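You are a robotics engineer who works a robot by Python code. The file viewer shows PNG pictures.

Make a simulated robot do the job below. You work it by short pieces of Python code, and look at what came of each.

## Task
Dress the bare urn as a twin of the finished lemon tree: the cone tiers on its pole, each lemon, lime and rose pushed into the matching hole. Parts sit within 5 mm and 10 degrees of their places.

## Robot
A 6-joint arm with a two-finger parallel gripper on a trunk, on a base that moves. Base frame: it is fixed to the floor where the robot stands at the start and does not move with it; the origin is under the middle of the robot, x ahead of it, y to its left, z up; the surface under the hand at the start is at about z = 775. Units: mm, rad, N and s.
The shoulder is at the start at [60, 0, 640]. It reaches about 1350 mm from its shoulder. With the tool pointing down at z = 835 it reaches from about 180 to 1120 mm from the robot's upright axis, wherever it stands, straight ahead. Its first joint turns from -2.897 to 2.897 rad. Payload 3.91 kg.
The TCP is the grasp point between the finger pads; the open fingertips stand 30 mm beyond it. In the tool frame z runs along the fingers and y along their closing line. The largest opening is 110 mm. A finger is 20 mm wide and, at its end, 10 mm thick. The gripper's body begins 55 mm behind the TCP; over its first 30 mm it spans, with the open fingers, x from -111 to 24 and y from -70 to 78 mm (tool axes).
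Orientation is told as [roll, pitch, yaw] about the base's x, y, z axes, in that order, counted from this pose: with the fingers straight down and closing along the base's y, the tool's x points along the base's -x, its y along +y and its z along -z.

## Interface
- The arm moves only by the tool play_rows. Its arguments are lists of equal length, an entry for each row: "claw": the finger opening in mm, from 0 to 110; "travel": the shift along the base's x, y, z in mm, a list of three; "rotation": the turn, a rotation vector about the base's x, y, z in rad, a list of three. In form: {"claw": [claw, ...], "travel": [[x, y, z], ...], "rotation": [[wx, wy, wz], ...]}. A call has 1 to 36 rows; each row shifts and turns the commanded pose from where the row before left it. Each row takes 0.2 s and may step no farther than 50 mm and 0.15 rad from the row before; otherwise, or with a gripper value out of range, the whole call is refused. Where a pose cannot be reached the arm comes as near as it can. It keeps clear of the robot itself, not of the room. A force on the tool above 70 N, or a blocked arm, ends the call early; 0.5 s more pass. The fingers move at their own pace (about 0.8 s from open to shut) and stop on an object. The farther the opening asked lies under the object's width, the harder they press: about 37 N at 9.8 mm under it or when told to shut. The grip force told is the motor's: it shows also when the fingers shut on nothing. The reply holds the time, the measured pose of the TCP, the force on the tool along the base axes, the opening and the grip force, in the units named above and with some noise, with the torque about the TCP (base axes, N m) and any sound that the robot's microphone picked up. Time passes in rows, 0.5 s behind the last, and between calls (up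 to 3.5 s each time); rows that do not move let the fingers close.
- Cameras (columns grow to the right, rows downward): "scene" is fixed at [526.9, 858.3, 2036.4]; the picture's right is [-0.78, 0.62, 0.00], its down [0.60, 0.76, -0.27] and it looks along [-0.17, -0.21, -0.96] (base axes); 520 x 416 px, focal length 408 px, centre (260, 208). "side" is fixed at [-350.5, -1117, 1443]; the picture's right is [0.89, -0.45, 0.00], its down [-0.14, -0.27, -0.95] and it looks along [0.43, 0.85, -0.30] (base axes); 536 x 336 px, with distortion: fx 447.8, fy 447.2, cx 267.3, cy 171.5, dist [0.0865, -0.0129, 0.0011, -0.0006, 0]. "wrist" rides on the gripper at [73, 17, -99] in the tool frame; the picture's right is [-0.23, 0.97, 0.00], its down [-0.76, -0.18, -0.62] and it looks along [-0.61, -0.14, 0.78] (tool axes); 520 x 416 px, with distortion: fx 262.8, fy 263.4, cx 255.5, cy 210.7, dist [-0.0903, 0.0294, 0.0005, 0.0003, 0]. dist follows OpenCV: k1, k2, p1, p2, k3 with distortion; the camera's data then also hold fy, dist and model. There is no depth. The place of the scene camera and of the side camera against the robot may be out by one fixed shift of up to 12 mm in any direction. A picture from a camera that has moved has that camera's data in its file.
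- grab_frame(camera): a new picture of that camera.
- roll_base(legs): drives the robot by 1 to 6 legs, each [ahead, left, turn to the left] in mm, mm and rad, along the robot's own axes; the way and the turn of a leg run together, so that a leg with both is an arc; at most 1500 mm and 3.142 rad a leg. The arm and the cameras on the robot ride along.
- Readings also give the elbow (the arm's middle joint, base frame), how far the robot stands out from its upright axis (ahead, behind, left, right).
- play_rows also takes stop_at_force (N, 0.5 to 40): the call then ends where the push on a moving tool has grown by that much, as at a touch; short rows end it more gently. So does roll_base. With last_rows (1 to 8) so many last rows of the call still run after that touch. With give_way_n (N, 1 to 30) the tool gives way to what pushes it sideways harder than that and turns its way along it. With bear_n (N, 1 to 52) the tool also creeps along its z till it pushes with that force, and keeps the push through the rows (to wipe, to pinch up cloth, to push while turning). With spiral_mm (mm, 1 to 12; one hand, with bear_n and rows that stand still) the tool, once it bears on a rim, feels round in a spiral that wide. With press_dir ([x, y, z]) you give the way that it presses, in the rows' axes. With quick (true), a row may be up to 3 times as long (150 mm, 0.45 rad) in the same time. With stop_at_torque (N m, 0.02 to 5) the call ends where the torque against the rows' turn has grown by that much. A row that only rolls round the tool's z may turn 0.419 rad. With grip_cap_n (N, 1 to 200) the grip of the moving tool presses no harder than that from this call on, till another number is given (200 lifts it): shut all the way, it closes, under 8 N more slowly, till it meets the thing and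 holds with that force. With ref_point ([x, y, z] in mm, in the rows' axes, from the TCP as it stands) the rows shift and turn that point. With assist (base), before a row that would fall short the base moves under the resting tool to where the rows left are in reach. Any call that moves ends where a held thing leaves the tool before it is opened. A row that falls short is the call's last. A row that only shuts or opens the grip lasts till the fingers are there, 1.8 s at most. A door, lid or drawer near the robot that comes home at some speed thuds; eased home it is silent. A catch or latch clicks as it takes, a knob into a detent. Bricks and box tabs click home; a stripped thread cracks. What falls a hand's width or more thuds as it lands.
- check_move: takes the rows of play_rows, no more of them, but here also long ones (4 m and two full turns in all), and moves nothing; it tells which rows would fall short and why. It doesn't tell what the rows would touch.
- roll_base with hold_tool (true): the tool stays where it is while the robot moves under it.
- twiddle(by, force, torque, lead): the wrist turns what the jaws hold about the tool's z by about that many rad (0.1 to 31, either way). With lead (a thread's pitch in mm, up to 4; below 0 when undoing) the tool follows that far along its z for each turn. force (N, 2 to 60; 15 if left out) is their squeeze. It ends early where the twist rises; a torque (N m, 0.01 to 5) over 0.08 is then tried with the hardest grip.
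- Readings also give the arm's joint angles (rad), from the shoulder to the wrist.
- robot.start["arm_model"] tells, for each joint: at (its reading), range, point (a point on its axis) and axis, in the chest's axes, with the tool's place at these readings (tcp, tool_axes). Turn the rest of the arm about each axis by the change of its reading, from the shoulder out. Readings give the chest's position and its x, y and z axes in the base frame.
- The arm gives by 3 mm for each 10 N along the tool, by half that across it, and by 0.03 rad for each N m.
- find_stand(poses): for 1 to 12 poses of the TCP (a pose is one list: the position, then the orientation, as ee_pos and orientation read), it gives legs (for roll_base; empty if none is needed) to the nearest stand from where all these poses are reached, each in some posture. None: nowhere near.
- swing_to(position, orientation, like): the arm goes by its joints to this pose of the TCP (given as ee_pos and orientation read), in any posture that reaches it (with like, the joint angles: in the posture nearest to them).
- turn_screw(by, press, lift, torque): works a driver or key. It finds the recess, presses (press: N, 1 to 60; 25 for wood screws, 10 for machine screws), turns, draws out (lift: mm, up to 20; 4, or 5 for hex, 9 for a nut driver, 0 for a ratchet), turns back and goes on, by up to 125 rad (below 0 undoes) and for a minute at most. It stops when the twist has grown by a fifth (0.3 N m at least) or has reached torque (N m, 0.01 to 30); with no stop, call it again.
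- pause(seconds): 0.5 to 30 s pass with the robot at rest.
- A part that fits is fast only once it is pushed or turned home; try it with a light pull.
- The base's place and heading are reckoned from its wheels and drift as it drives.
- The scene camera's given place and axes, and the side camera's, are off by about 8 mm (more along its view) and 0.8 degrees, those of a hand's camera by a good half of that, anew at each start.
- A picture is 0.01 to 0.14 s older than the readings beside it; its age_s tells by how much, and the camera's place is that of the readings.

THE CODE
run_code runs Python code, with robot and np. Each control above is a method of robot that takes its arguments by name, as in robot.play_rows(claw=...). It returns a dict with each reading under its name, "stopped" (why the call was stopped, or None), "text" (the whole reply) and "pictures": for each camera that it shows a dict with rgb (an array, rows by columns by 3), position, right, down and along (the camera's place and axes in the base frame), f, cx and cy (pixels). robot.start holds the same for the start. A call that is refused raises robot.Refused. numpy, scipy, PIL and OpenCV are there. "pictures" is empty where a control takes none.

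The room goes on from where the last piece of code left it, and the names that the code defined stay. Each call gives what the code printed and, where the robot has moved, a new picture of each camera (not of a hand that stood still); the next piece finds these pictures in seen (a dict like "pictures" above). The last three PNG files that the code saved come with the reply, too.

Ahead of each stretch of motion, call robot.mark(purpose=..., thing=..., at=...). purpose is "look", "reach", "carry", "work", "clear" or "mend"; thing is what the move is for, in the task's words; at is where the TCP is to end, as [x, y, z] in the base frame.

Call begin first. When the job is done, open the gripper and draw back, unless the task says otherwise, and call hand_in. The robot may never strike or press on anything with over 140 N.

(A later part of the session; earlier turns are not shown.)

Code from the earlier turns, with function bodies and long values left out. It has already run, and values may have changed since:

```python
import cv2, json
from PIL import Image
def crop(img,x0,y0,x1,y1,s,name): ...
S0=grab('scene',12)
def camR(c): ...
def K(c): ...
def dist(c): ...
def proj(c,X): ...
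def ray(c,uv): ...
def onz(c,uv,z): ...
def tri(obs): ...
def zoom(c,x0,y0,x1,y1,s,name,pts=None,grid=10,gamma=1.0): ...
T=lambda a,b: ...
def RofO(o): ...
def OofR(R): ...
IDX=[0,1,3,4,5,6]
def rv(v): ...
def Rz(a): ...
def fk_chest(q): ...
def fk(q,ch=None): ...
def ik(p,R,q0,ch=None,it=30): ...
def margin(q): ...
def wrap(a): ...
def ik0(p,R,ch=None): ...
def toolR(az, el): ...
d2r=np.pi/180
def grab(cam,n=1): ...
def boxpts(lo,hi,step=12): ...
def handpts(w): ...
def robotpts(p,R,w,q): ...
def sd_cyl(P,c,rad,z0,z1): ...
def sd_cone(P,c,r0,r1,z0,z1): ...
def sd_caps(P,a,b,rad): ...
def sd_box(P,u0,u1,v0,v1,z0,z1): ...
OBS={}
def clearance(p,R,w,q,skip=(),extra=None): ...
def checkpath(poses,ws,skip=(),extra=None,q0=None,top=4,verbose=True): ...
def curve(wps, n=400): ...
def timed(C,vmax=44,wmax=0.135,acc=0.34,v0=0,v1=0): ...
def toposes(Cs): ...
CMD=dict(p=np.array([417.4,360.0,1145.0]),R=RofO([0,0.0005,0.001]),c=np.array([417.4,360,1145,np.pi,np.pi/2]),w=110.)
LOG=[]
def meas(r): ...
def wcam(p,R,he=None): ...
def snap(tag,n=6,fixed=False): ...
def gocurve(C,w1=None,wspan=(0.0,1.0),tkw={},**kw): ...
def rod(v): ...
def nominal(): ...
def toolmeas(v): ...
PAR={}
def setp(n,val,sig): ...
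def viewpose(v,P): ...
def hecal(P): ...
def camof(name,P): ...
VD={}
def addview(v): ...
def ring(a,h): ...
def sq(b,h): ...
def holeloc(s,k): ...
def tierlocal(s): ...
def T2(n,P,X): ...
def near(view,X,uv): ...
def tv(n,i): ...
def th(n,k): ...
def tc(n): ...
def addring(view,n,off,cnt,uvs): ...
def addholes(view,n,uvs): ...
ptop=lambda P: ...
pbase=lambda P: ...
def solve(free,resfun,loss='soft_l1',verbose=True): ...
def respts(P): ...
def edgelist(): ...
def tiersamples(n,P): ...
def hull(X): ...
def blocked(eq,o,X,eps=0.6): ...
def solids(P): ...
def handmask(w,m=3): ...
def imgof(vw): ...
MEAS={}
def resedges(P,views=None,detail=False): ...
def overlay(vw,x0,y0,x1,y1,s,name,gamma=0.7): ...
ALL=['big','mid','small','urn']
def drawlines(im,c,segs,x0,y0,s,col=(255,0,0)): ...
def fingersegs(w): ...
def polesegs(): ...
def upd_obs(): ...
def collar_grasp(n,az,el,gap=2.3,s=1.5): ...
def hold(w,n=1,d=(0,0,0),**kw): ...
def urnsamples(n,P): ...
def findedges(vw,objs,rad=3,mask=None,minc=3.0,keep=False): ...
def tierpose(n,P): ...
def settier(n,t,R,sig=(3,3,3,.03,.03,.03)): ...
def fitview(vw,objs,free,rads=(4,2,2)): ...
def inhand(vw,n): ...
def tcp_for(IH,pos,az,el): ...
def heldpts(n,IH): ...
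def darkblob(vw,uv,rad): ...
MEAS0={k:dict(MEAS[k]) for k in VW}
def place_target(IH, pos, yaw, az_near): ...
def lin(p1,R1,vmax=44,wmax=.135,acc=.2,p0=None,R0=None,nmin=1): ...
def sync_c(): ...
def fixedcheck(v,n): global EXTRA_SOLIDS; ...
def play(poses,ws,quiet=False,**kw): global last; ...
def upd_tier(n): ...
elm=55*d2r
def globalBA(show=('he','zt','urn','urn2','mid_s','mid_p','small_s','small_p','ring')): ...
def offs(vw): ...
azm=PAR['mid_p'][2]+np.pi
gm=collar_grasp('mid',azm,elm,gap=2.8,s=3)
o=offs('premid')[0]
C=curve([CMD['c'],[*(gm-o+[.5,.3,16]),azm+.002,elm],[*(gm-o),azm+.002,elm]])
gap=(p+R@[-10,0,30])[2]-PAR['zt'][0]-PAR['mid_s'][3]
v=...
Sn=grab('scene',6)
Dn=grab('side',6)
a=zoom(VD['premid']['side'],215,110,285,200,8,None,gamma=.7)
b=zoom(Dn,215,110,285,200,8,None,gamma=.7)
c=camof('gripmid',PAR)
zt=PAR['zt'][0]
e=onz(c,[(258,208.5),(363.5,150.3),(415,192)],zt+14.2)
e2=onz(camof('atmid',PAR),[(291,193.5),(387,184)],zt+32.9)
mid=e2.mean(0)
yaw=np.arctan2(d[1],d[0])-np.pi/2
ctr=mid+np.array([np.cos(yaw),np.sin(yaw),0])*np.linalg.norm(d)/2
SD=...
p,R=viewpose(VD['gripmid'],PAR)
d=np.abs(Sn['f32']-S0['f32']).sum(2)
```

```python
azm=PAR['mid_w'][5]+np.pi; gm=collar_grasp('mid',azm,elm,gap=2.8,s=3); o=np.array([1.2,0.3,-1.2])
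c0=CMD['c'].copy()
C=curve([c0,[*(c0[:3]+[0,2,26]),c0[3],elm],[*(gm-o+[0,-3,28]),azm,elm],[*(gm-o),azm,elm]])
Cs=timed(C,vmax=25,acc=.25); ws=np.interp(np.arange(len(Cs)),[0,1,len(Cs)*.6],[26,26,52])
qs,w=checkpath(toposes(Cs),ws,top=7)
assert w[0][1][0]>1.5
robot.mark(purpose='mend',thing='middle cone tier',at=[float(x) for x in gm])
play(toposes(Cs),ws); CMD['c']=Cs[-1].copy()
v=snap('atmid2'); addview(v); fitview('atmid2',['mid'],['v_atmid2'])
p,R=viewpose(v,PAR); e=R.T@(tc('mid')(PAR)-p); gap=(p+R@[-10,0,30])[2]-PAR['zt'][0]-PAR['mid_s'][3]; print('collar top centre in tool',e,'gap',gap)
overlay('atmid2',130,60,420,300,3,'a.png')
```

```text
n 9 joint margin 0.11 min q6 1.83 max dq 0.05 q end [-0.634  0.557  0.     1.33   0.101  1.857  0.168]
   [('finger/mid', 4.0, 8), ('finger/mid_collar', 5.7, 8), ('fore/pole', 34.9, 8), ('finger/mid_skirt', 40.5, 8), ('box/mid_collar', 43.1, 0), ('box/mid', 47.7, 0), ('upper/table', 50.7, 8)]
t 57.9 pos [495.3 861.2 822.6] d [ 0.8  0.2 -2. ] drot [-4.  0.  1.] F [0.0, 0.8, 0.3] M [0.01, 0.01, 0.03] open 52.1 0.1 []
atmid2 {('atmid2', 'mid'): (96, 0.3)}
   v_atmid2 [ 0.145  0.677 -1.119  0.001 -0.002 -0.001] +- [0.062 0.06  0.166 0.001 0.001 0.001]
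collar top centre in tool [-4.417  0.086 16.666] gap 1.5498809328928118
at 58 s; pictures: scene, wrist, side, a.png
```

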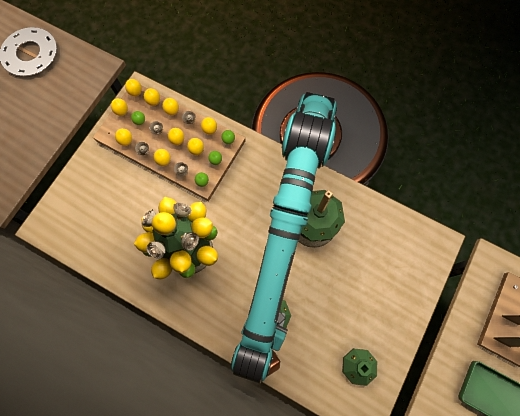

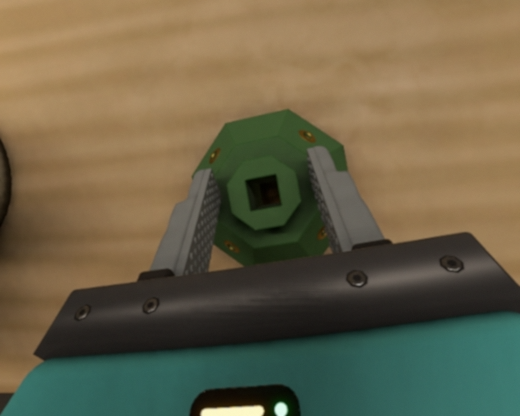

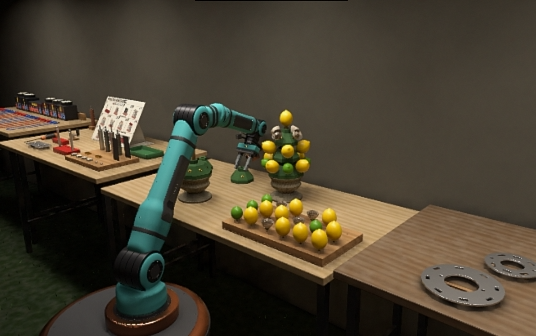

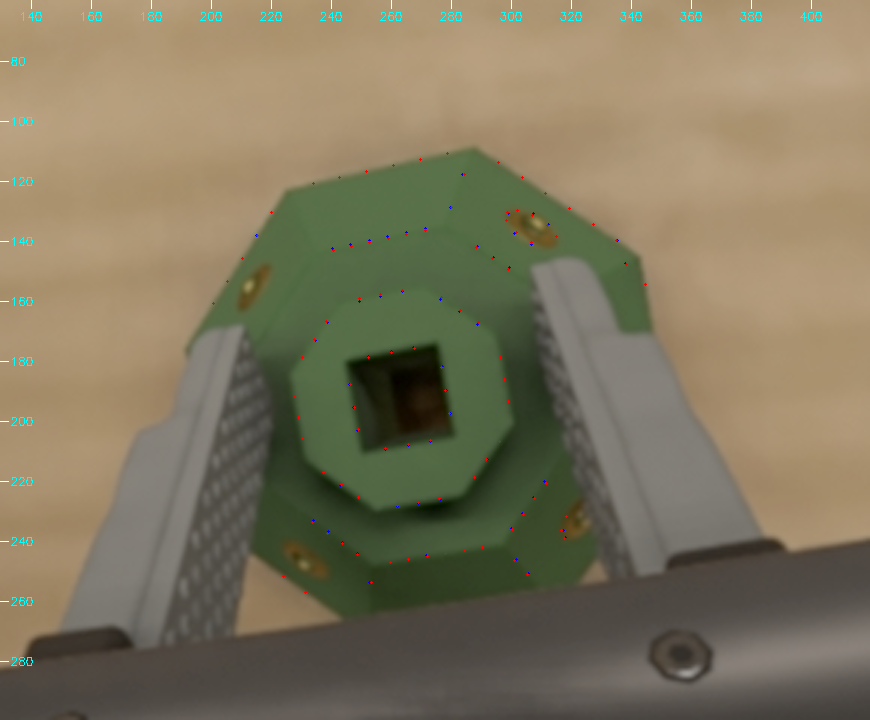

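```python
hold(26,1)
v=snap('gripmid2'); addview(v); settier('mid',*tierpose('mid',PAR),sig=(1,1,.3,.001,.001,.04)); fitview('gripmid2',['mid'],['v_gripmid2','mid_w'])
IH=inhand('gripmid2','mid'); print(IH)
overlay('gripmid2',170,90,370,280,5,'a.png')
for k in('mid','mid_skirt','mid_collar'): OBS.pop(k,None)
UX=PAR['urn'][:2].copy(); UY=PAR['urn'][7]; ZP=PAR['urn'][5]
azp=UY+np.pi
C=curve([CMD['c'],[*(CMD['p']+[-8,-4,60]),azm-.01,elm+.03],[*tcp_for(IH,[350,785,1040],azp,elm),azp+.06,elm+.06],[*tcp_for(IH,[UX[0]+60,UX[1]+22,ZP+18],azp,elm),azp,elm+.02],[*tcp_for(IH,[*UX,ZP+8],azp,elm),azp,elm]])
qs,w=checkpath(toposes(timed(C,acc=.2)),37.7,extra=heldpts('mid',IH),top=6); print(qs[:,5].round(2))
```

```text
t 58.5 pos [495.4 861.2 822.4] d [ 0.9  0.2 -2.2] drot [-4.  0.  1.] F [0.6, 0.1, 0.9] M [0.04, 0.11, -0.03] open 37.4 37.3 ['mean force: [-0.05, -0.16, 0.11]']
gripmid2 {('gripmid2', 'mid'): (84, 0.39)}
   v_gripmid2 [ 0.041  0.166 -0.829  0.001 -0.001 -0.   ] +- [0.515 0.515 0.312 0.001 0.001 0.001]
   mid_w [490.226 858.188 739.758   0.      0.      0.469] +- [0.518 0.519 0.271 0.001 0.001 0.003]
(array([-42.448,   0.407,  70.974]), array([[-0.818,  0.004,  0.575],
       [ 0.002,  1.   , -0.003],
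       [-0.575, -0.002, -0.818]]))
n 17 joint margin -0.19 min q6 1.86 max dq 0.06 q end [-0.689 -0.032  0.     1.534  0.324  2.171  0.587]
   [('held/table', 6.9, 0), ('held/pole', 13.7, 14), ('fore/pole', 35.7, 0), ('upper/table', 51.4, 0), ('finger/table', 59.4, 0), ('finger/pole', 60.7, 16)]
[1.86 1.87 1.89 1.92 1.96 2.   2.04 2.08 2.11 2.14 2.16 2.19 2.2  2.19 2.18 2.17 2.17]
at 59 s; pictures: scene, wrist, side, a.png
```

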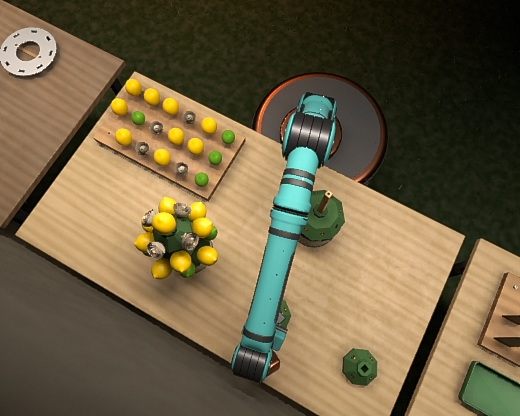

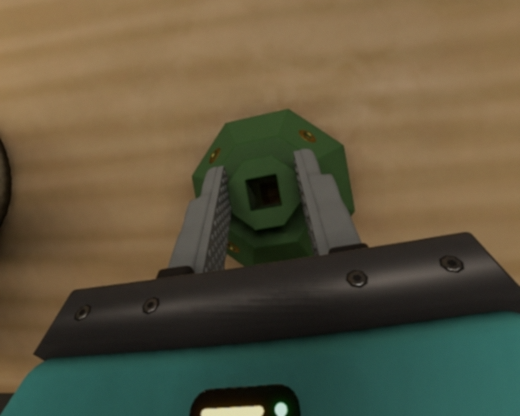

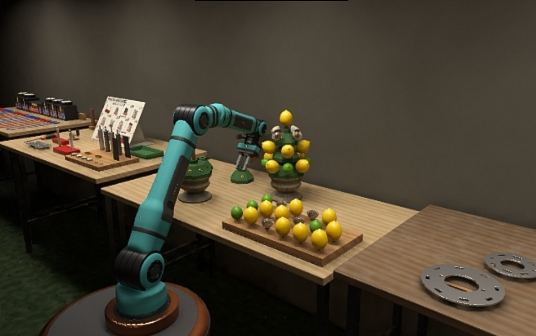

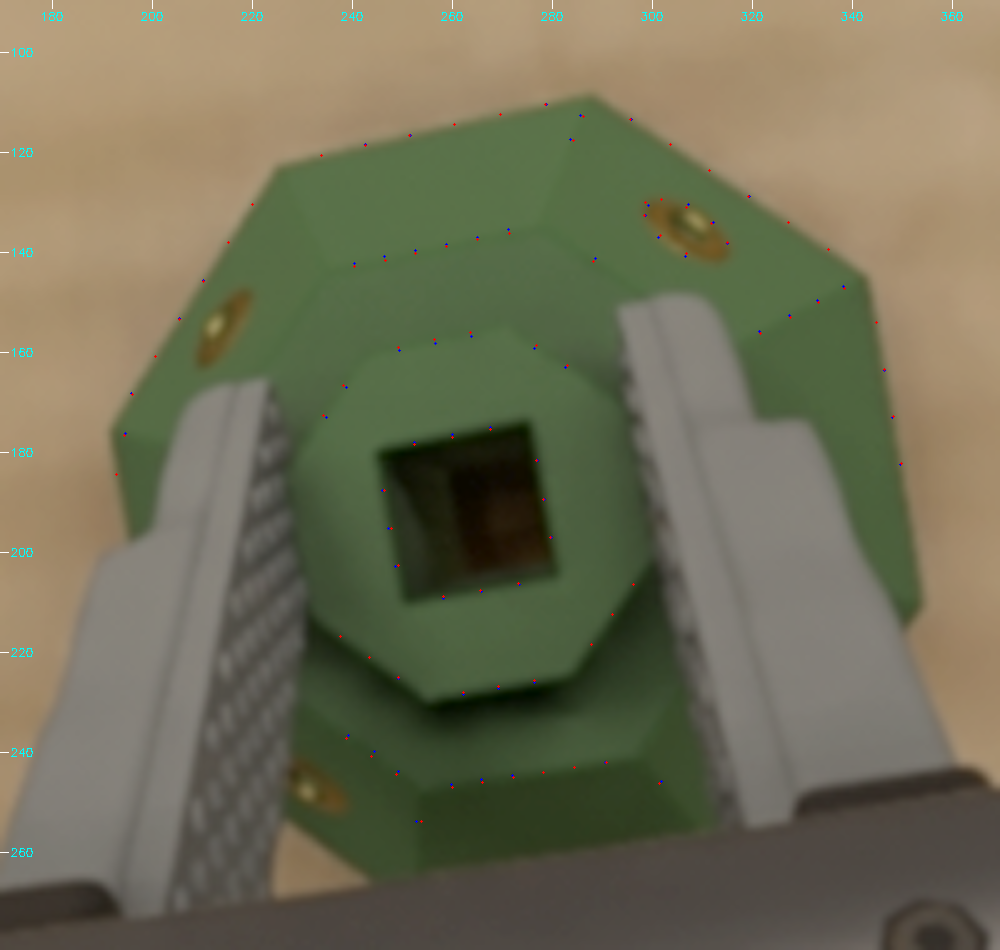

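```python
# refine the middle tier's shape with the close views
midw=PAR['mid_w'].copy()
def res2(P):
    P1={k:x for k,x in P.items() if not k.endswith('_w')}; old=dict(MEAS); MEAS.update({k:{n:m for n,m in MEAS0[k].items() if n=='mid'} for k in MEAS0})
    a=resedges(P1,[k for k in MEAS0 if 'mid' in MEAS0[k]]); MEAS.update(old)
    return np.r_[a,resedges(P,['atmid','gripmid','gripmid2'])]
for it in range(2):
    for vw in('atmid','gripmid','gripmid2'): findedges(vw,['mid'],2)
    SD=solve(['mid_s','mid_w','mid_p','v_atmid','v_gripmid','v_gripmid2','v_premid'],res2)
print(PAR['mid_s'],SD['mid_s'],resedges(PAR,['atmid','gripmid','gripmid2'],True),PAR['v_gripmid2'])
IH=inhand('gripmid2','mid'); print(IH)
for azp in(UY+1.5*np.pi,UY+.5*np.pi):
    C=curve([CMD['c'],[*(CMD['p']+[-8,-4,60]),azm+(azp-azm)*.1,elm+.03],[*tcp_for(IH,[350,785,1040],azm+(azp-azm)*.65,elm),azm+(azp-azm)*.65,elm+.06],[*tcp_for(IH,[UX[0]+60,UX[1]+22,ZP+18],azp,elm),azp,elm+.02],[*tcp_for(IH,[*UX,ZP+8],azp,elm),azp,elm]])
    qs,w=checkpath(toposes(timed(C,acc=.2)),37.7,extra=heldpts('mid',IH),top=4); print(qs[:,5].round(2))
    C3=curve([C[-1],[*tcp_for(IH,[*UX,916],azp,elm),azp,elm]]); qs,_=checkpath(toposes(timed(C3,vmax=10)),37.7,q0=qs[-1],top=5)
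```

```text
[56.672 14.366 31.572 50.611 18.699 66.424  8.348 32.921] [0.048 0.176 0.067 0.182 0.048 0.15  0.044 0.172] {('atmid', 'mid'): (49, 0.16), ('gripmid', 'mid'): (40, 0.17), ('gripmid2', 'mid'): (84, 0.24)} [ 0.091  0.441 -0.798  0.001 -0.001 -0.001]
(array([-42.517,   0.403,  71.066]), array([[-0.818,  0.002,  0.575],
       [ 0.   ,  1.   , -0.004],
       [-0.575, -0.003, -0.818]]))
n 19 joint margin -0.11 min q6 1.86 max dq 0.12 q end [-1.001 -0.077  0.     1.58  -0.474  2.05  -0.916]
   [('held/table', 6.5, 0), ('held/pole', 13.0, 16), ('fore/pole', 35.3, 0), ('upper/table', 51.3, 0)]
[1.86 1.88 1.9  1.93 1.97 2.01 2.04 2.07 2.1  2.11 2.11 2.09 2.07 2.04 2.03 2.04 2.05 2.05 2.05]
n 19 joint margin -0.04 min q6 1.80 max dq 0.02 q end [-1.001 -0.08   0.     1.861 -0.429  1.8   -0.788]
   [('finger/pole', 7.5, 8), ('body/pole', 8.3, 17), ('neck/pole', 27.2, 18), ('finger/big_collar', 52.4, 18), ('cam/pole', 58.5, 18)]
n 21 joint margin 0.10 min q6 1.46 max dq 0.13 q end [-0.56  -0.305  0.     1.779  0.574  1.455  1.911]
   [('held/table', 6.6, 0), ('held/pole', 12.6, 18), ('fore/pole', 36.3, 0), ('upper/table', 51.5, 0)]
[1.86 1.87 1.88 1.89 1.9  1.9  1.9  1.89 1.87 1.85 1.81 1.76 1.71 1.65 1.59 1.52 1.48 1.47 1.46 1.46 1.46]
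n 19 joint margin 0.50 min q6 1.23 max dq 0.02 q end [-0.56  -0.316  0.     2.065  0.61   1.227  1.754]
   [('finger/pole', 7.5, 9), ('body/pole', 8.3, 17), ('neck/pole', 27.2, 18), ('finger/big_collar', 52.4, 18), ('cam/pole', 58.5, 18)]
at 59 s; pictures: none, as the robot has not moved
```

```python
azp=UY+.5*np.pi
C=curve([CMD['c'],[*(CMD['p']+[-8,-4,60]),azm+(azp-azm)*.08,elm],[*tcp_for(IH,[350,785,1045],azm+(azp-azm)*.6,elm),azm+(azp-azm)*.6,elm],[*tcp_for(IH,[UX[0]+55,UX[1]+22,ZP+22],azp+.08,elm),azp+.08,elm],[*tcp_for(IH,[*UX,ZP+8],azp,elm),azp,elm]])
qs,w=checkpath(toposes(timed(C,acc=.2)),37.7,extra=heldpts('mid',IH),top=4)
assert min(margin(q) for q in qs)>.04
robot.mark(purpose='carry',thing='middle cone tier',at=[float(x) for x in tcp_for(IH,[*UX,916],azp,elm)])
gocurve(C,tkw=dict(acc=.2))
v=snap('mid_over',n=12,fixed=True); addview(v)
p,R=viewpose(v,PAR); settier('mid',p+R@IH[0],R@IH[1]); settier('big',np.array([*UX,849.0]),Rz(UY),sig=(.3,.3,.5,.002,.002,.01))
fitview('mid_over',ALL,['v_mid_over','mid_w']); print(inhand('mid_over','mid')); fw=fixedcheck(v,'mid'); print(UX,ZP,UY)
overlay('mid_over',100,0,420,300,3,'a.png')
im=zoom(v,240,168,288,216,14,None,grid=5,gamma=.5); im2=im.copy(); c=camof('mid_over',PAR); drawlines(im2,c,polesegs()[:4],240,168,14)
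b=T2('mid',PAR,sq(8.35,0)); drawlines(im2,c,[(b[i],b[i-1]) for i in range(4)],240,168,14,(0,255,255)); Image.fromarray(np.hstack([im,im2])).save('b.png')
```

```text
n 20 joint margin 0.04 min q6 1.46 max dq 0.13 q end [-0.56  -0.305  0.     1.779  0.574  1.455  1.911]
   [('held/table', 7.0, 0), ('held/pole', 14.0, 17), ('fore/pole', 36.2, 0), ('upper/table', 51.3, 0)]
t 63.1 pos [ 206.1  718.1 1148.6] d [ 1.5 -0.5 -1.8] drot [1. 4. 2.] F [0.3, 0.4, -1.8] M [-0.01, 0.01, 0.0] open 37.3 37.0 []
mid_over {('mid_over', 'mid'): (85, 0.18), ('mid_over', 'small'): (9, 0.06)}
   v_mid_over [ 0.25   0.125  0.169  0.001 -0.001 -0.001] +- [0.517 0.523 0.556 0.001 0.001 0.001]
   mid_w [ 205.512  725.265 1066.543    0.004    0.001   -1.353] +- [0.492 0.488 0.594 0.002 0.002 0.003]
(array([-42.713,   0.362,  71.304]), array([[-0.82 ,  0.003,  0.572],
       [ 0.001,  1.   , -0.003],
       [-0.572, -0.001, -0.82 ]]))
fixed cams: [ 205.182  725.988 1065.943    0.004    0.001   -1.345] [0.267 0.196 0.215 0.002 0.002 0.006] {('scene', 'mid'): (44, 0.09), ('side', 'mid'): (86, 0.19)}
[203.72 724.52] 1059.832237332246 0.2146658068989465
at 63 s; pictures: scene, wrist, side, a.png, b.png
```

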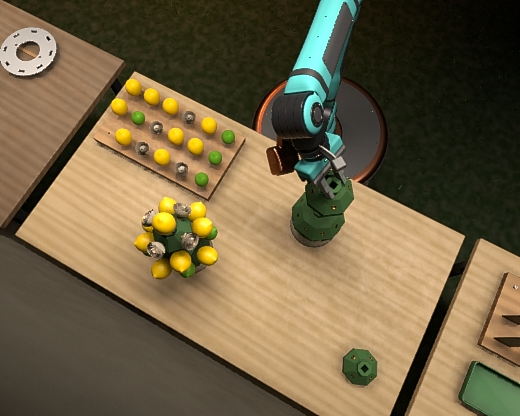

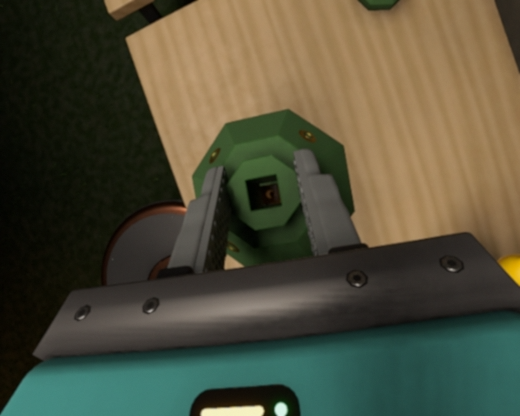

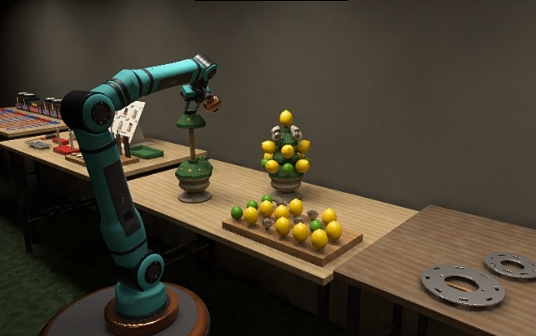

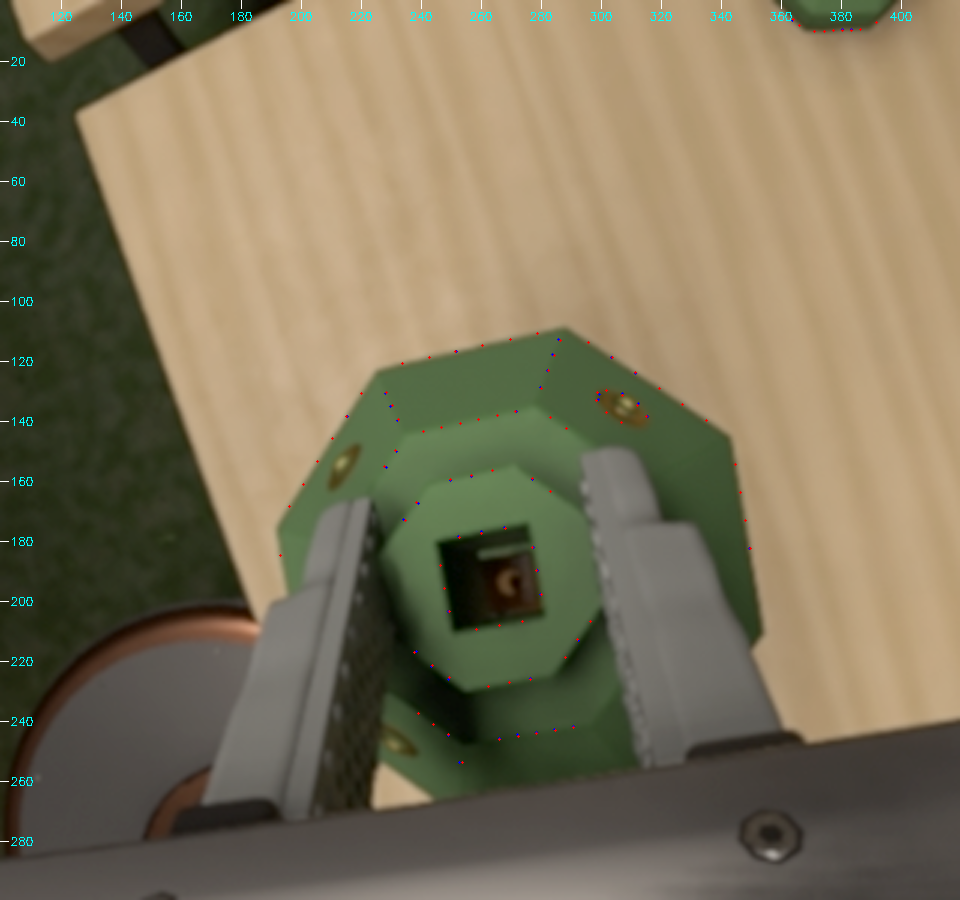

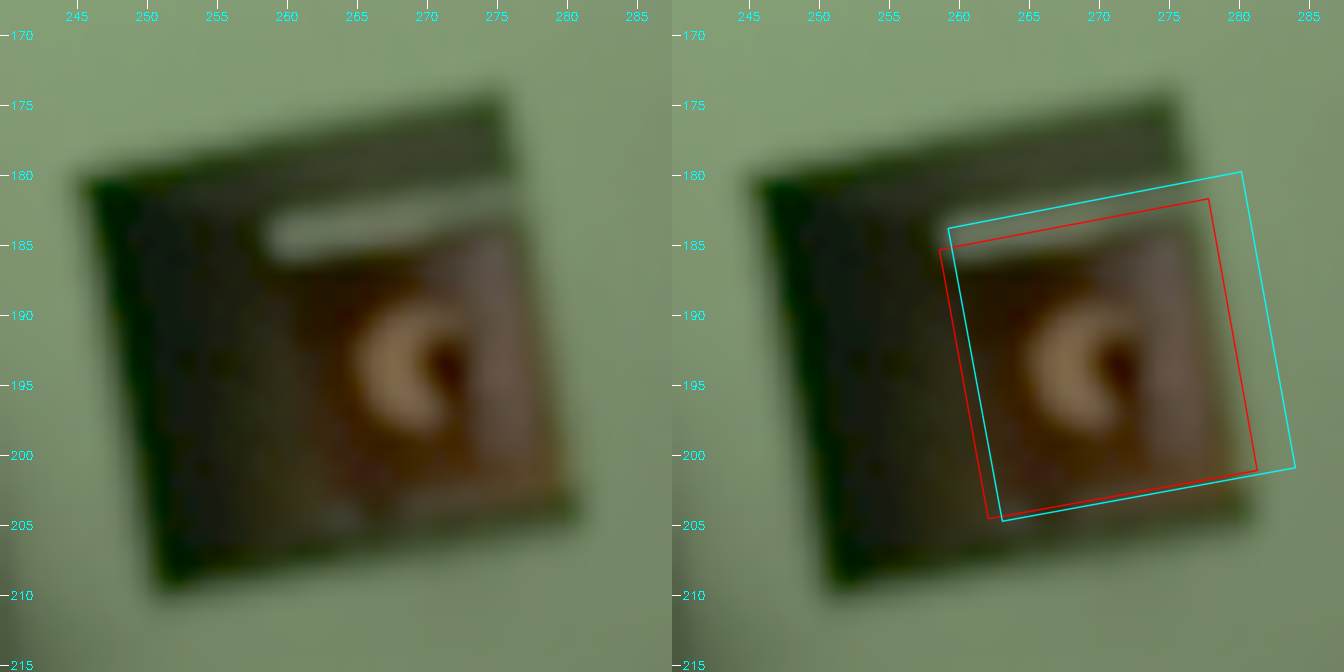

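```python
pe=onz(camof('mid_over',PAR),[(269.7,194.0)],ZP)[0]; d=np.r_[pe[:2]-PAR['mid_w'][:2],0]; print(pe,d,'yaw err',wrap(4*(PAR['mid_w'][5]-UY))/4)
p=CMD['p'].copy(); R=CMD['R'].copy()
w=-np.array([PAR['mid_w'][3],PAR['mid_w'][4],0])*.7; R1=rod(w)@R; dd=d-(R1@IH[0]-R@IH[0])*[1,1,0]
poses=[(p+dd+[0,0,-z],R1) for z in (1,3,5,7,9,12,16,20)]
r=play(poses,26,stop_at_force=3); sync_c()
v=snap('mid_in',n=12,fixed=True); addview(v)
p,R=viewpose(v,PAR); settier('mid',p+R@IH[0],R@IH[1])
fitview('mid_in',ALL,['v_mid_in','mid_w']); fw=fixedcheck(v,'mid')
def borepic(vw,n,x0=240,y0=168):
    im=zoom(VD[vw],x0,y0,x0+48,y0+48,14,None,grid=5,gamma=.5); im2=im.copy(); c=camof(vw,PAR); drawlines(im2,c,polesegs()[:4],x0,y0,14)
    b=T2(n,PAR,sq(8.35,0)); drawlines(im2,c,[(b[i],b[i-1]) for i in range(4)],x0,y0,14,(0,255,255)); Image.fromarray(np.hstack([im,im2])).save('b.png')
borepic('mid_in','mid')
```

```text
[ 203.568  723.862 1059.832] [-1.943 -1.403  0.   ] yaw err 0.0030193879285189684
STOP: stopped in row 8: the force on the tool changed by as much as was asked; the commanded pose now lies on the row's line, as far along as the tool got
t 65.7 pos [ 203.8  718.  1131.5] d [1.2 0.5 0. ] drot [4. 1. 0.] F [-0.3, 1.2, -2.2] M [0.05, 0.01, 0.0] open 37.3 36.9 ["stopped in row 8: the force on the tool changed by as much as was asked; the commanded pose now lies on the row's line, as far along as the tool got"]
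mid_in {('mid_in', 'mid'): (84, 0.15)}
   v_mid_in [ 0.001 -0.001  0.013 -0.    -0.    -0.   ] +- [0.588 0.588 0.588 0.001 0.001 0.001]
   mid_w [ 203.038  723.63  1048.977    0.004   -0.002   -1.354] +- [0.605 0.608 0.626 0.002 0.002 0.003]
fixed cams: [ 202.884  724.42  1048.427    0.004   -0.002   -1.344] [0.28  0.205 0.219 0.002 0.002 0.006] {('scene', 'mid'): (42, 0.1), ('side', 'mid'): (87, 0.22)}
at 66 s; pictures: scene, wrist, side, a.png, b.png
```

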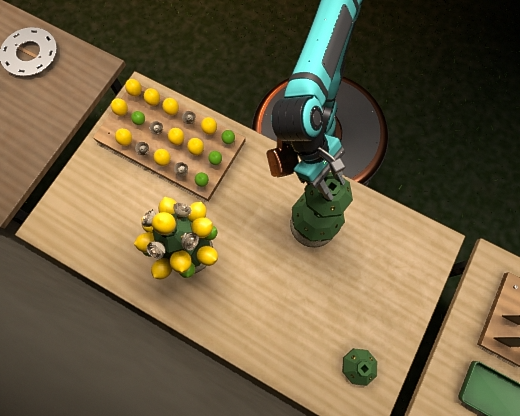

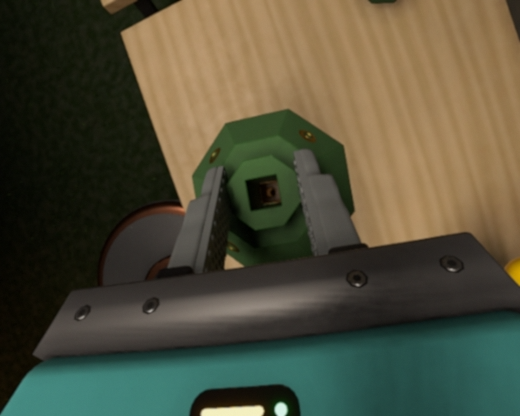

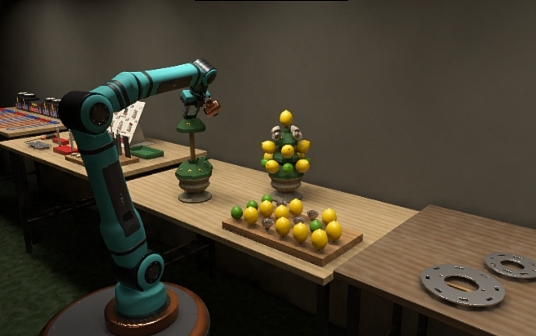

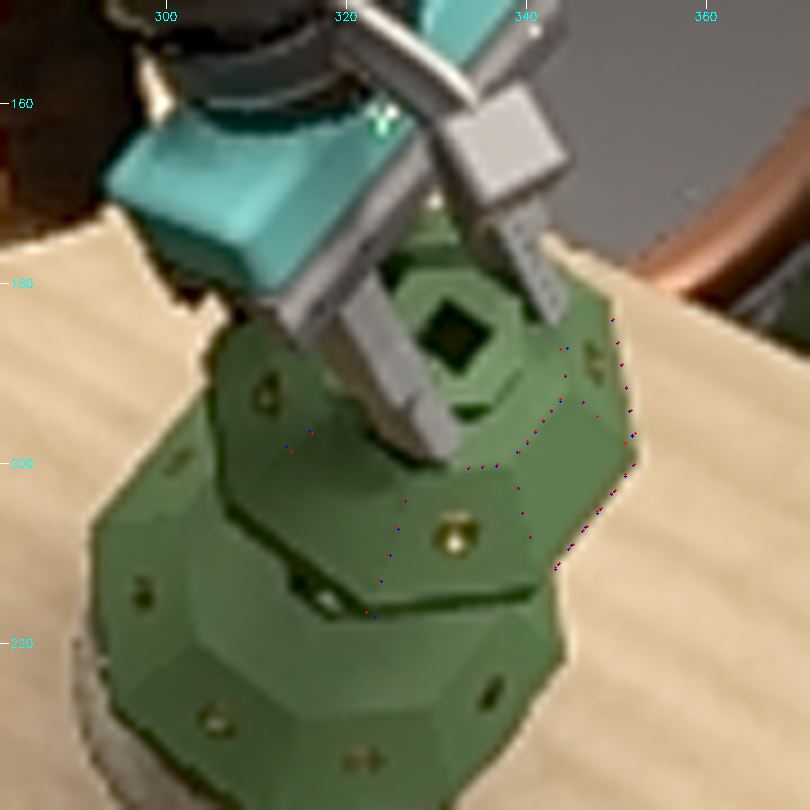

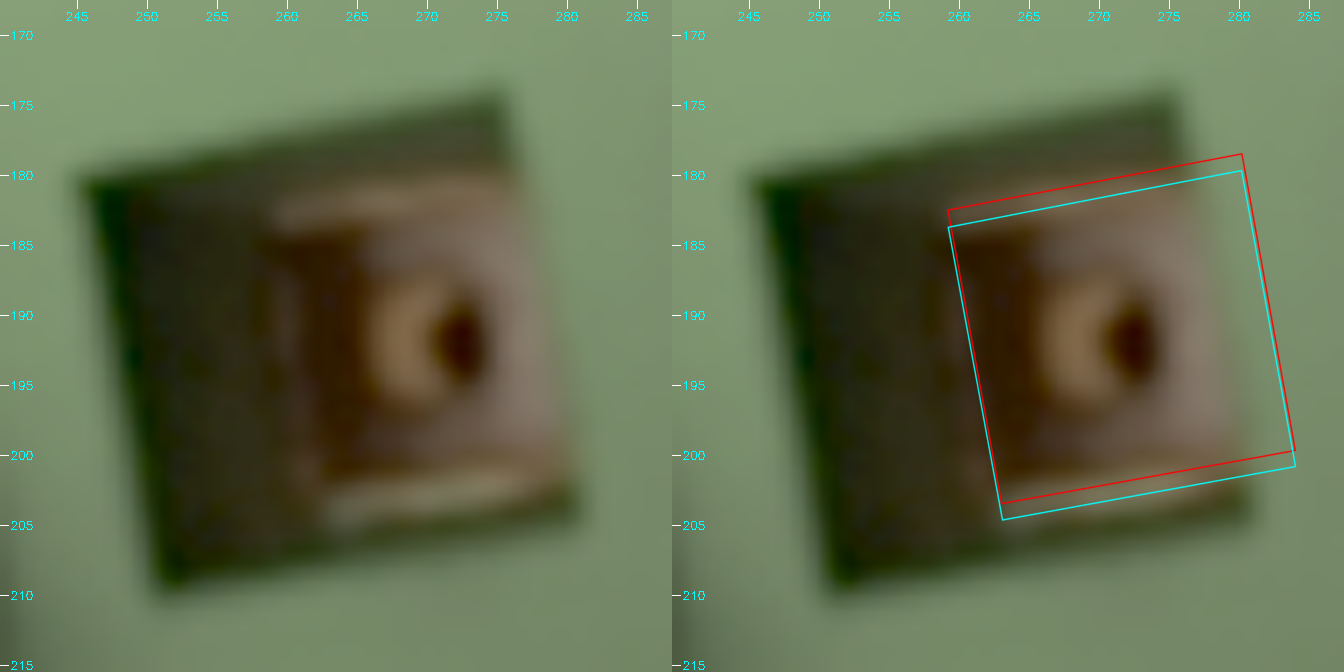

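```python
p=CMD['p'].copy(); R=CMD['R'].copy()
zs=np.linspace(0,137,25)[1:]
poses=[(p+np.array([0,.3,0])*min(1,z/10)+[0,0,-z],R) for z in zs]
r=play(poses,26,stop_at_force=8,give_way_n=2); sync_c()
v=snap('mid_down',fixed=True); addview(v)
p,R=viewpose(v,PAR); settier('mid',p+R@IH[0],R@IH[1])
fitview('mid_down',ALL,['v_mid_down','mid_w']); fw=fixedcheck(v,'mid')
zoom(v['side'],160,110,230,205,9,'b.png',gamma=.7)
```

```text
STOP: stopped in row 9: the force on the tool changed by as much as was asked; the commanded pose now lies on the row's line, as far along as the tool got
t 68.2 pos [ 205.1  717.9 1091.4] d [0. 0. 0.] drot [0. 0. 0.] F [-0.3, 1.1, -2.8] M [0.1, 0.01, -0.02] open 37.3 36.7 ["stopped in row 9: the force on the tool changed by as much as was asked; the commanded pose now lies on the row's line, as far along as the tool got"]
mid_down {('mid_down', 'mid'): (85, 0.17)}
   v_mid_down [-0.    -0.004  0.013 -0.     0.    -0.   ] +- [0.588 0.588 0.588 0.001 0.001 0.001]
   mid_w [ 203.377  723.845 1008.838    0.003   -0.002   -1.353] +- [0.605 0.608 0.626 0.002 0.002 0.003]
fixed cams: [ 203.339  724.527 1007.734    0.003   -0.002   -1.345] [0.294 0.257 0.22  0.002 0.002 0.006] {('scene', 'mid'): (35, 0.12), ('side', 'mid'): (85, 0.14)}
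at 68 s; pictures: scene, wrist, side, a.png, b.png
```

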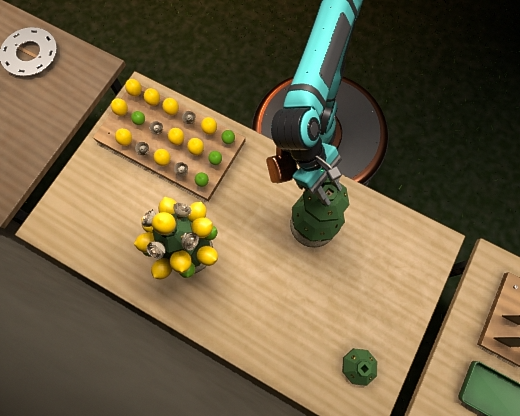

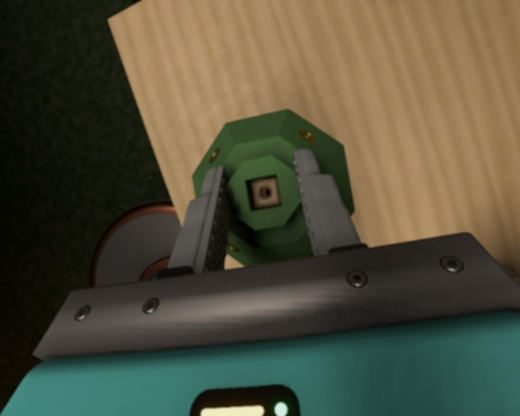

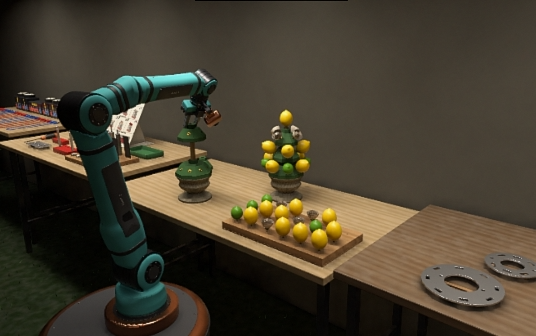

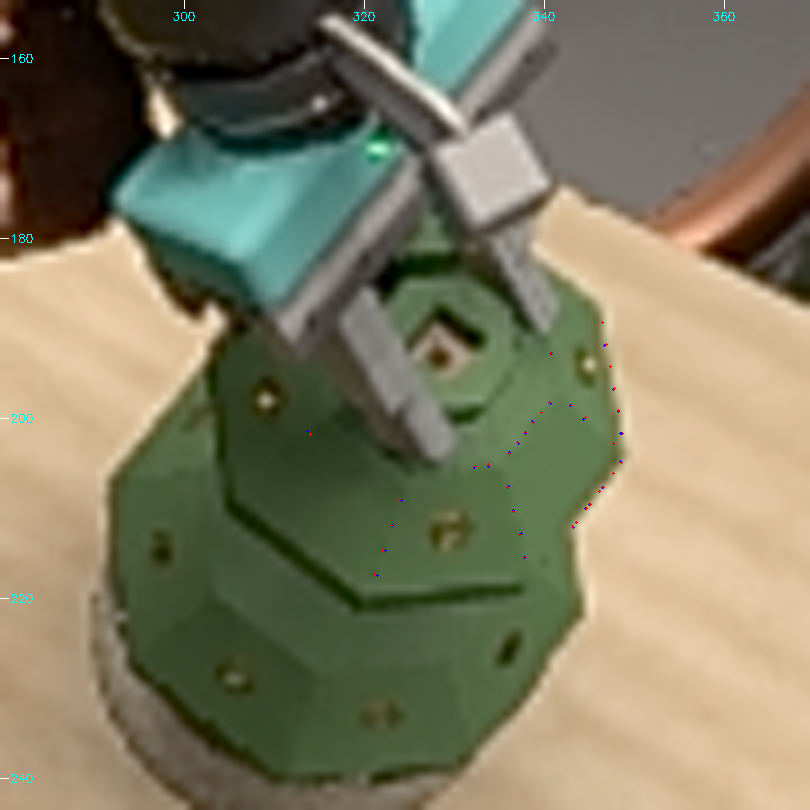

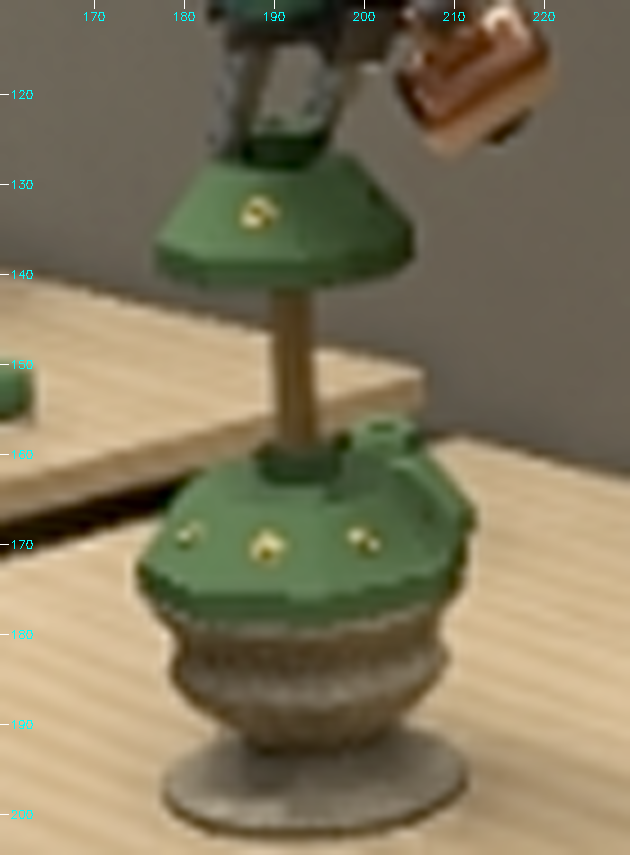

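```python
p=CMD['p'].copy(); R=CMD['R'].copy()
zs=np.r_[0.5,2,np.linspace(5,96,17)]
poses=[(p+np.array([-.1,.5,0])+[0,0,-z],R) for z in zs]
r=play(poses,26,stop_at_force=10,give_way_n=1.5); sync_c()
v=snap('mid_down2',fixed=True); addview(v)
p,R=viewpose(v,PAR); settier('mid',p+R@IH[0],R@IH[1])
fitview('mid_down2',ALL,['v_mid_down2','mid_w']); fw=fixedcheck(v,'mid')
zoom(v['side'],160,110,230,205,9,'b.png',gamma=.7)
```

```text
STOP: stopped in row 19: the force on the tool changed by as much as was asked; the commanded pose now lies on the row's line, as far along as the tool got
t 73.2 pos [ 205.2  718.5 1000.3] d [0. 0. 0.] drot [0. 0. 0.] F [-0.1, 1.6, 1.2] M [0.09, 0.05, -0.03] open 37.3 37.1 ["stopped in row 19: the force on the tool changed by as much as was asked; the commanded pose now lies on the row's line, as far along as the tool got"]
mid_down2 {('mid_down2', 'big'): (9, 0.05), ('mid_down2', 'mid'): (70, 0.43), ('mid_down2', 'urn'): (16, 0.34)}
   v_mid_down2 [ 0.594  0.365  1.044 -0.001  0.001  0.   ] +- [0.054 0.059 0.325 0.001 0.001 0.001]
   mid_w [204.528 724.336 919.419   0.006  -0.015  -1.35 ] +- [0.149 0.169 0.428 0.003 0.002 0.004]
fixed cams: [203.401 725.209 918.237   0.007  -0.014  -1.35 ] [0.326 0.377 0.286 0.002 0.002 0.006] {('scene', 'mid'): (29, 0.22), ('side', 'mid'): (70, 0.27)}
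at 73 s; pictures: scene, wrist, side, a.png, b.png
```

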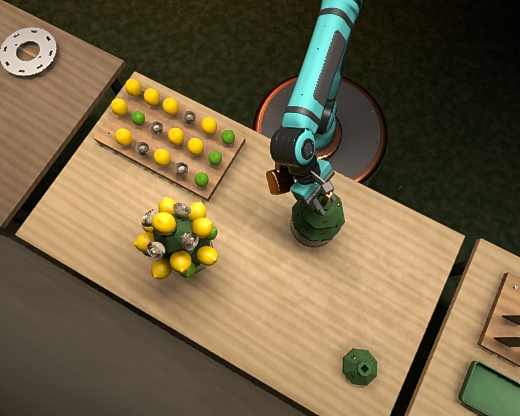

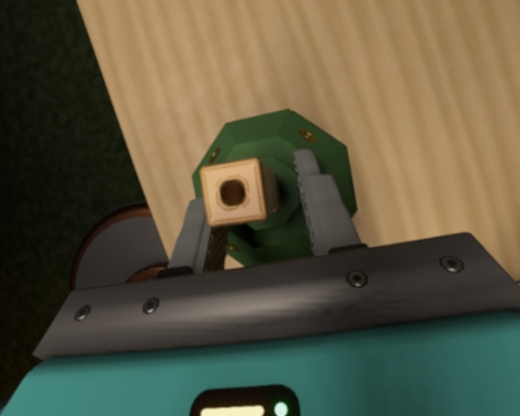

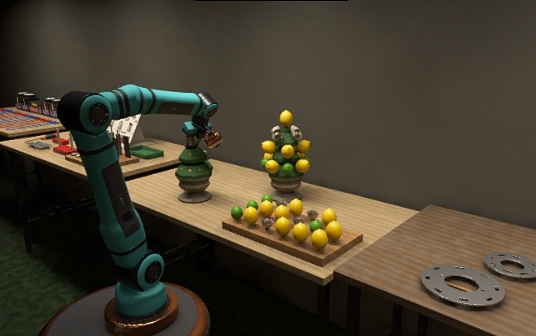

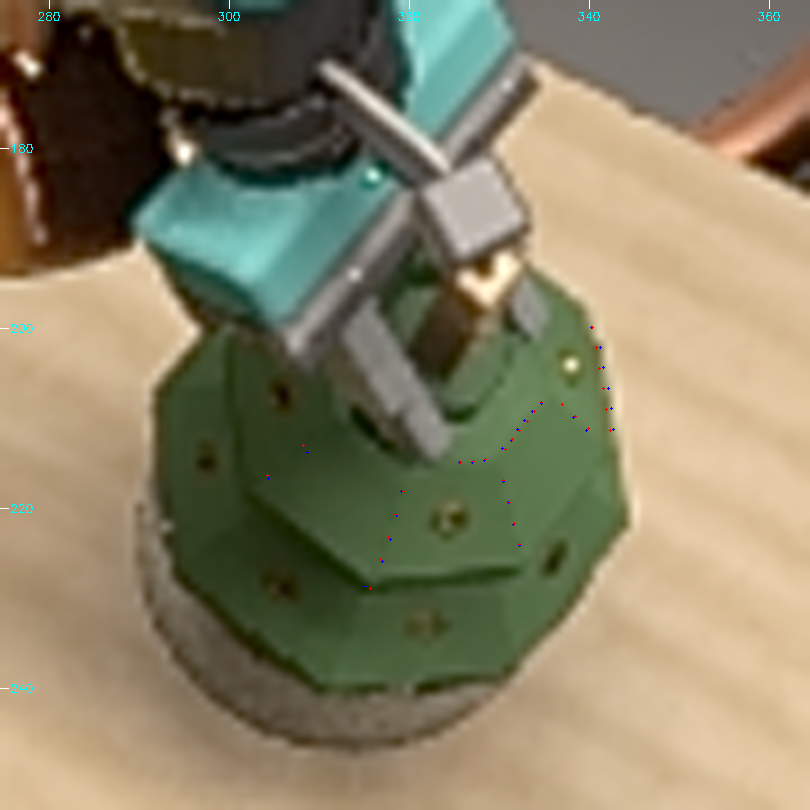

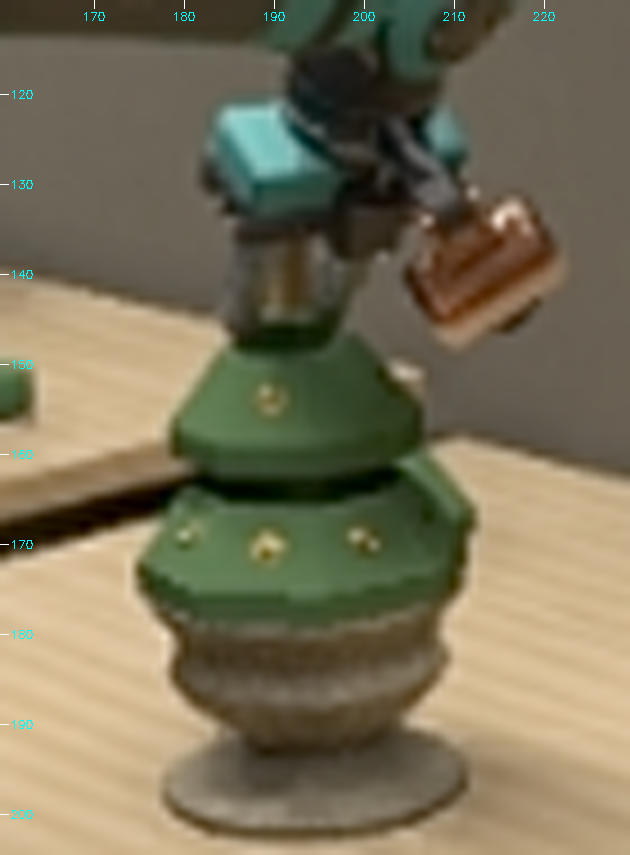

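```python
settier('mid',np.array([*UX,916.2]),Rz(UY),sig=(.3,.3,1,.003,.003,.01)); upd_obs()
OBS['pole']=(sd_cyl,(UX.copy(),11,848,ZP))
for k in range(-1,4):
    az=PAR['small_p'][2]+k*np.pi/4
    for el in(55,60,70):
        g=collar_grasp('small',az,el*d2r); R=toolR(az,el*d2r); q,e=ik0(g,R); c=clearance(g,R,54,q,skip=('small','small_collar','small_skirt'))
        w=sorted(c.items(),key=lambda t:t[1])[:2]
        print(round(az/d2r),el,q[IDX].round(2),'m %.2f'%margin(q),[(a,round(float(b))) for a,b in w])
# how thick is the forearm really?
v=VD['premid']; q=v['q']; _,_,pts,_=fk(q); c=camof('side',PAR)
im=zoom(v['side'],140,85,280,190,8,None,gamma=.7)
for P_,rad in [robotpts(*v['ee'],60,q)[k] for k in('fore','wrist')]:
    for x in P_:
        uv=proj(c,x)[0]; cv2.circle(im,tuple(((uv-[140,85]+.5)*8).astype(int).tolist()),int(8*rad*c['f']/((x-c['position'])@c['along'])),(255,0,0),1)
Image.fromarray(im).save('a.png')
```

```text
46 55 [-1.02  0.37  1.63 -0.24  0.56 -2.76] m 0.25 [(('fore', 'pole'), 55), (('finger', 'table'), 56)]
46 60 [-1.01  0.39  1.57 -0.17  0.67 -2.82] m 0.18 [(('finger', 'table'), 56), (('fore', 'pole'), 56)]
46 70 [-1.    0.44  1.46 -0.09  0.9  -2.89] m 0.11 [(('finger', 'table'), 56), (('fore', 'pole'), 59)]
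91 55 [-0.9   0.4   1.57  0.56  0.75  2.12] m 0.88 [(('fore', 'pole'), 20), (('finger', 'table'), 56)]
91 60 [-0.91  0.42  1.53  0.44  0.82  2.23] m 0.77 [(('fore', 'pole'), 28), (('finger', 'table'), 56)]
91 70 [-0.94  0.46  1.43  0.25  0.98  2.39] m 0.61 [(('fore', 'pole'), 40), (('finger', 'table'), 56)]
136 55 [-0.85  0.55  1.35  0.64  1.28  1.42] m 0.73 [(('fore', 'pole'), 1), (('upper', 'pole'), 55)]
136 60 [-0.87  0.54  1.33  0.55  1.27  1.48] m 0.73 [(('fore', 'pole'), 5), (('finger', 'table'), 56)]
136 70 [-0.91  0.54  1.3   0.36  1.28  1.58] m 0.73 [(('fore', 'pole'), 15), (('finger', 'table'), 56)]
181 55 [-0.88  0.72  1.04  0.46  1.78  0.87] m 0.23 [(('upper', 'pole'), -31), (('fore', 'pole'), -27)]
181 60 [-0.89  0.69  1.07  0.4   1.71  0.87] m 0.29 [(('fore', 'pole'), -25), (('upper', 'pole'), -18)]
181 70 [-0.92  0.64  1.14  0.27  1.58  0.89] m 0.43 [(('fore', 'pole'), -4), (('upper', 'pole'), 12)]
226 55 [-0.96  0.84  0.84  0.11  2.07  0.19] m -0.06 [(('upper', 'mid'), -32), (('upper', 'mid_skirt'), -28)]
226 60 [-0.97  0.79  0.9   0.09  1.96  0.18] m 0.04 [(('upper', 'mid'), -14), (('upper', 'mid_skirt'), -11)]
226 70 [-0.97  0.7   1.03  0.06  1.75  0.18] m 0.26 [(('upper', 'pole'), 5), (('fore', 'pole'), 11)]
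at 73 s; pictures: a.png
```

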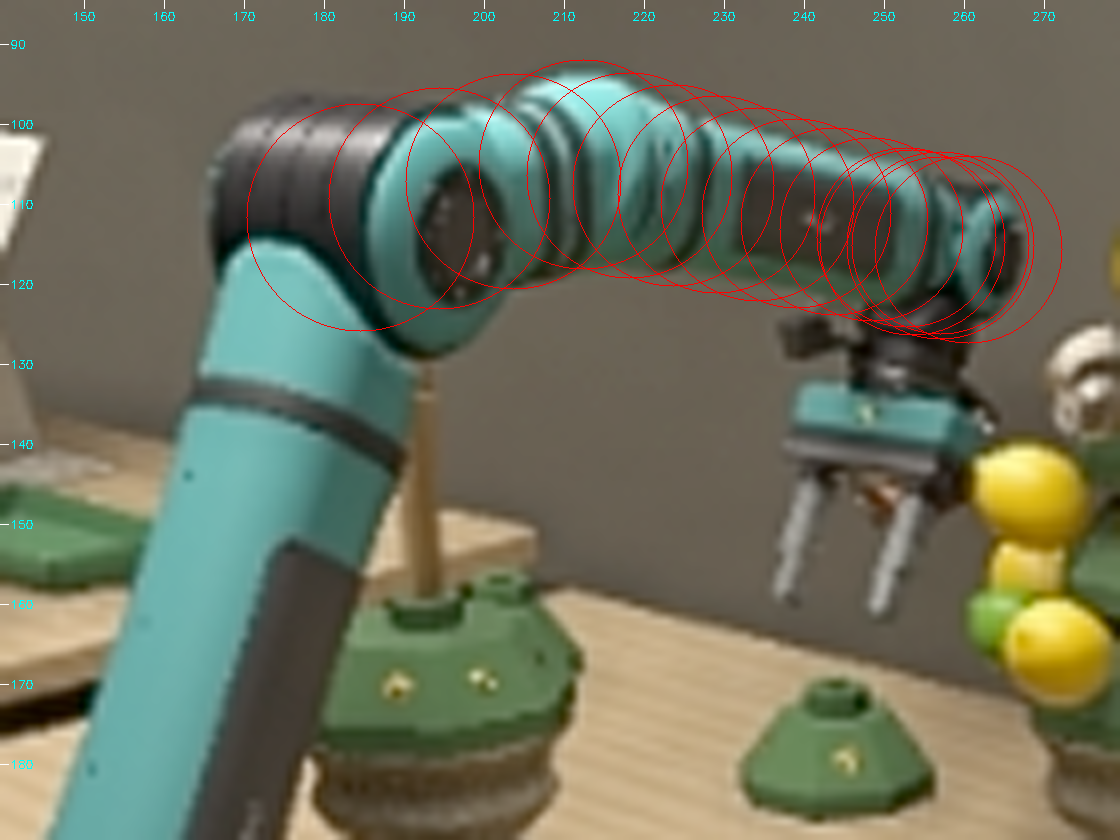

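```python
azs=PAR['small_p'][2]; els=56*d2r; gs=collar_grasp('small',azs,els,gap=1.5,s=3)
c0=CMD['c'].copy(); h=np.array([np.cos(c0[3]),np.sin(c0[3]),0]); print(c0[3]/d2r)
wp=[c0,[*(c0[:3]-h*8+[0,0,60]),c0[3],c0[4]],[215,740,1122,c0[3]-.03,c0[4]],[310,960,1060,azs+.06,els],[*(gs+[-4,-8,60]),azs,els]]
C=curve(wp); Cs=timed(C); qs,w=checkpath(toposes(Cs),58,top=6)
assert w[0][1][0]>3.5
robot.mark(purpose='clear',thing='middle cone tier',at=[float(x) for x in wp[1][:3]])
hold(58,1)
robot.mark(purpose='reach',thing='small cone tier',at=[float(x) for x in gs])
gocurve(C)
v=snap('presmall',fixed=True); addview(v)
fitview('presmall',['small'],['v_presmall']); print(offs('presmall'))
overlay('presmall',130,60,420,300,3,'a.png')
```

```text
102.37247485687823
n 18 joint margin 0.51 min q6 0.84 max dq 0.09 q end [-0.899  0.366  0.     1.512  0.491  0.843  2.208]
   [('finger/mid_collar', 8.7, 0), ('finger/mid', 10.1, 0), ('body/pole', 12.3, 0), ('finger/pole', 17.2, 1), ('neck/pole', 33.8, 0), ('fore/pole', 45.3, 17)]
t 73.8 pos [ 204.9  718.6 1000.2] d [-0.3  0.1 -0.1] drot [-0.  2. -1.] F [1.3, 0.3, 0.7] M [0.04, 0.0, -0.02] open 58.1 0.2 ['mean force: [-0.43, 0.42, 0.59]']
t 78.0 pos [ 375.2 1121.4  883.4] d [-0.1 -0.6 -2.2] drot [ 3. -5.  0.] F [0.2, -0.5, 0.4] M [0.0, -0.02, -0.02] open 58.1 0.0 []
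presmall {('presmall', 'small'): (99, 0.14)}
   v_presmall [ 0.085  0.344 -0.471 -0.001  0.001  0.   ] +- [0.153 0.153 0.262 0.001 0.001 0.001]
(array([-0.526, -0.156, -1.209]), array([ 0.   , -0.002,  0.001]))
at 78 s; pictures: scene, wrist, side, a.png
```

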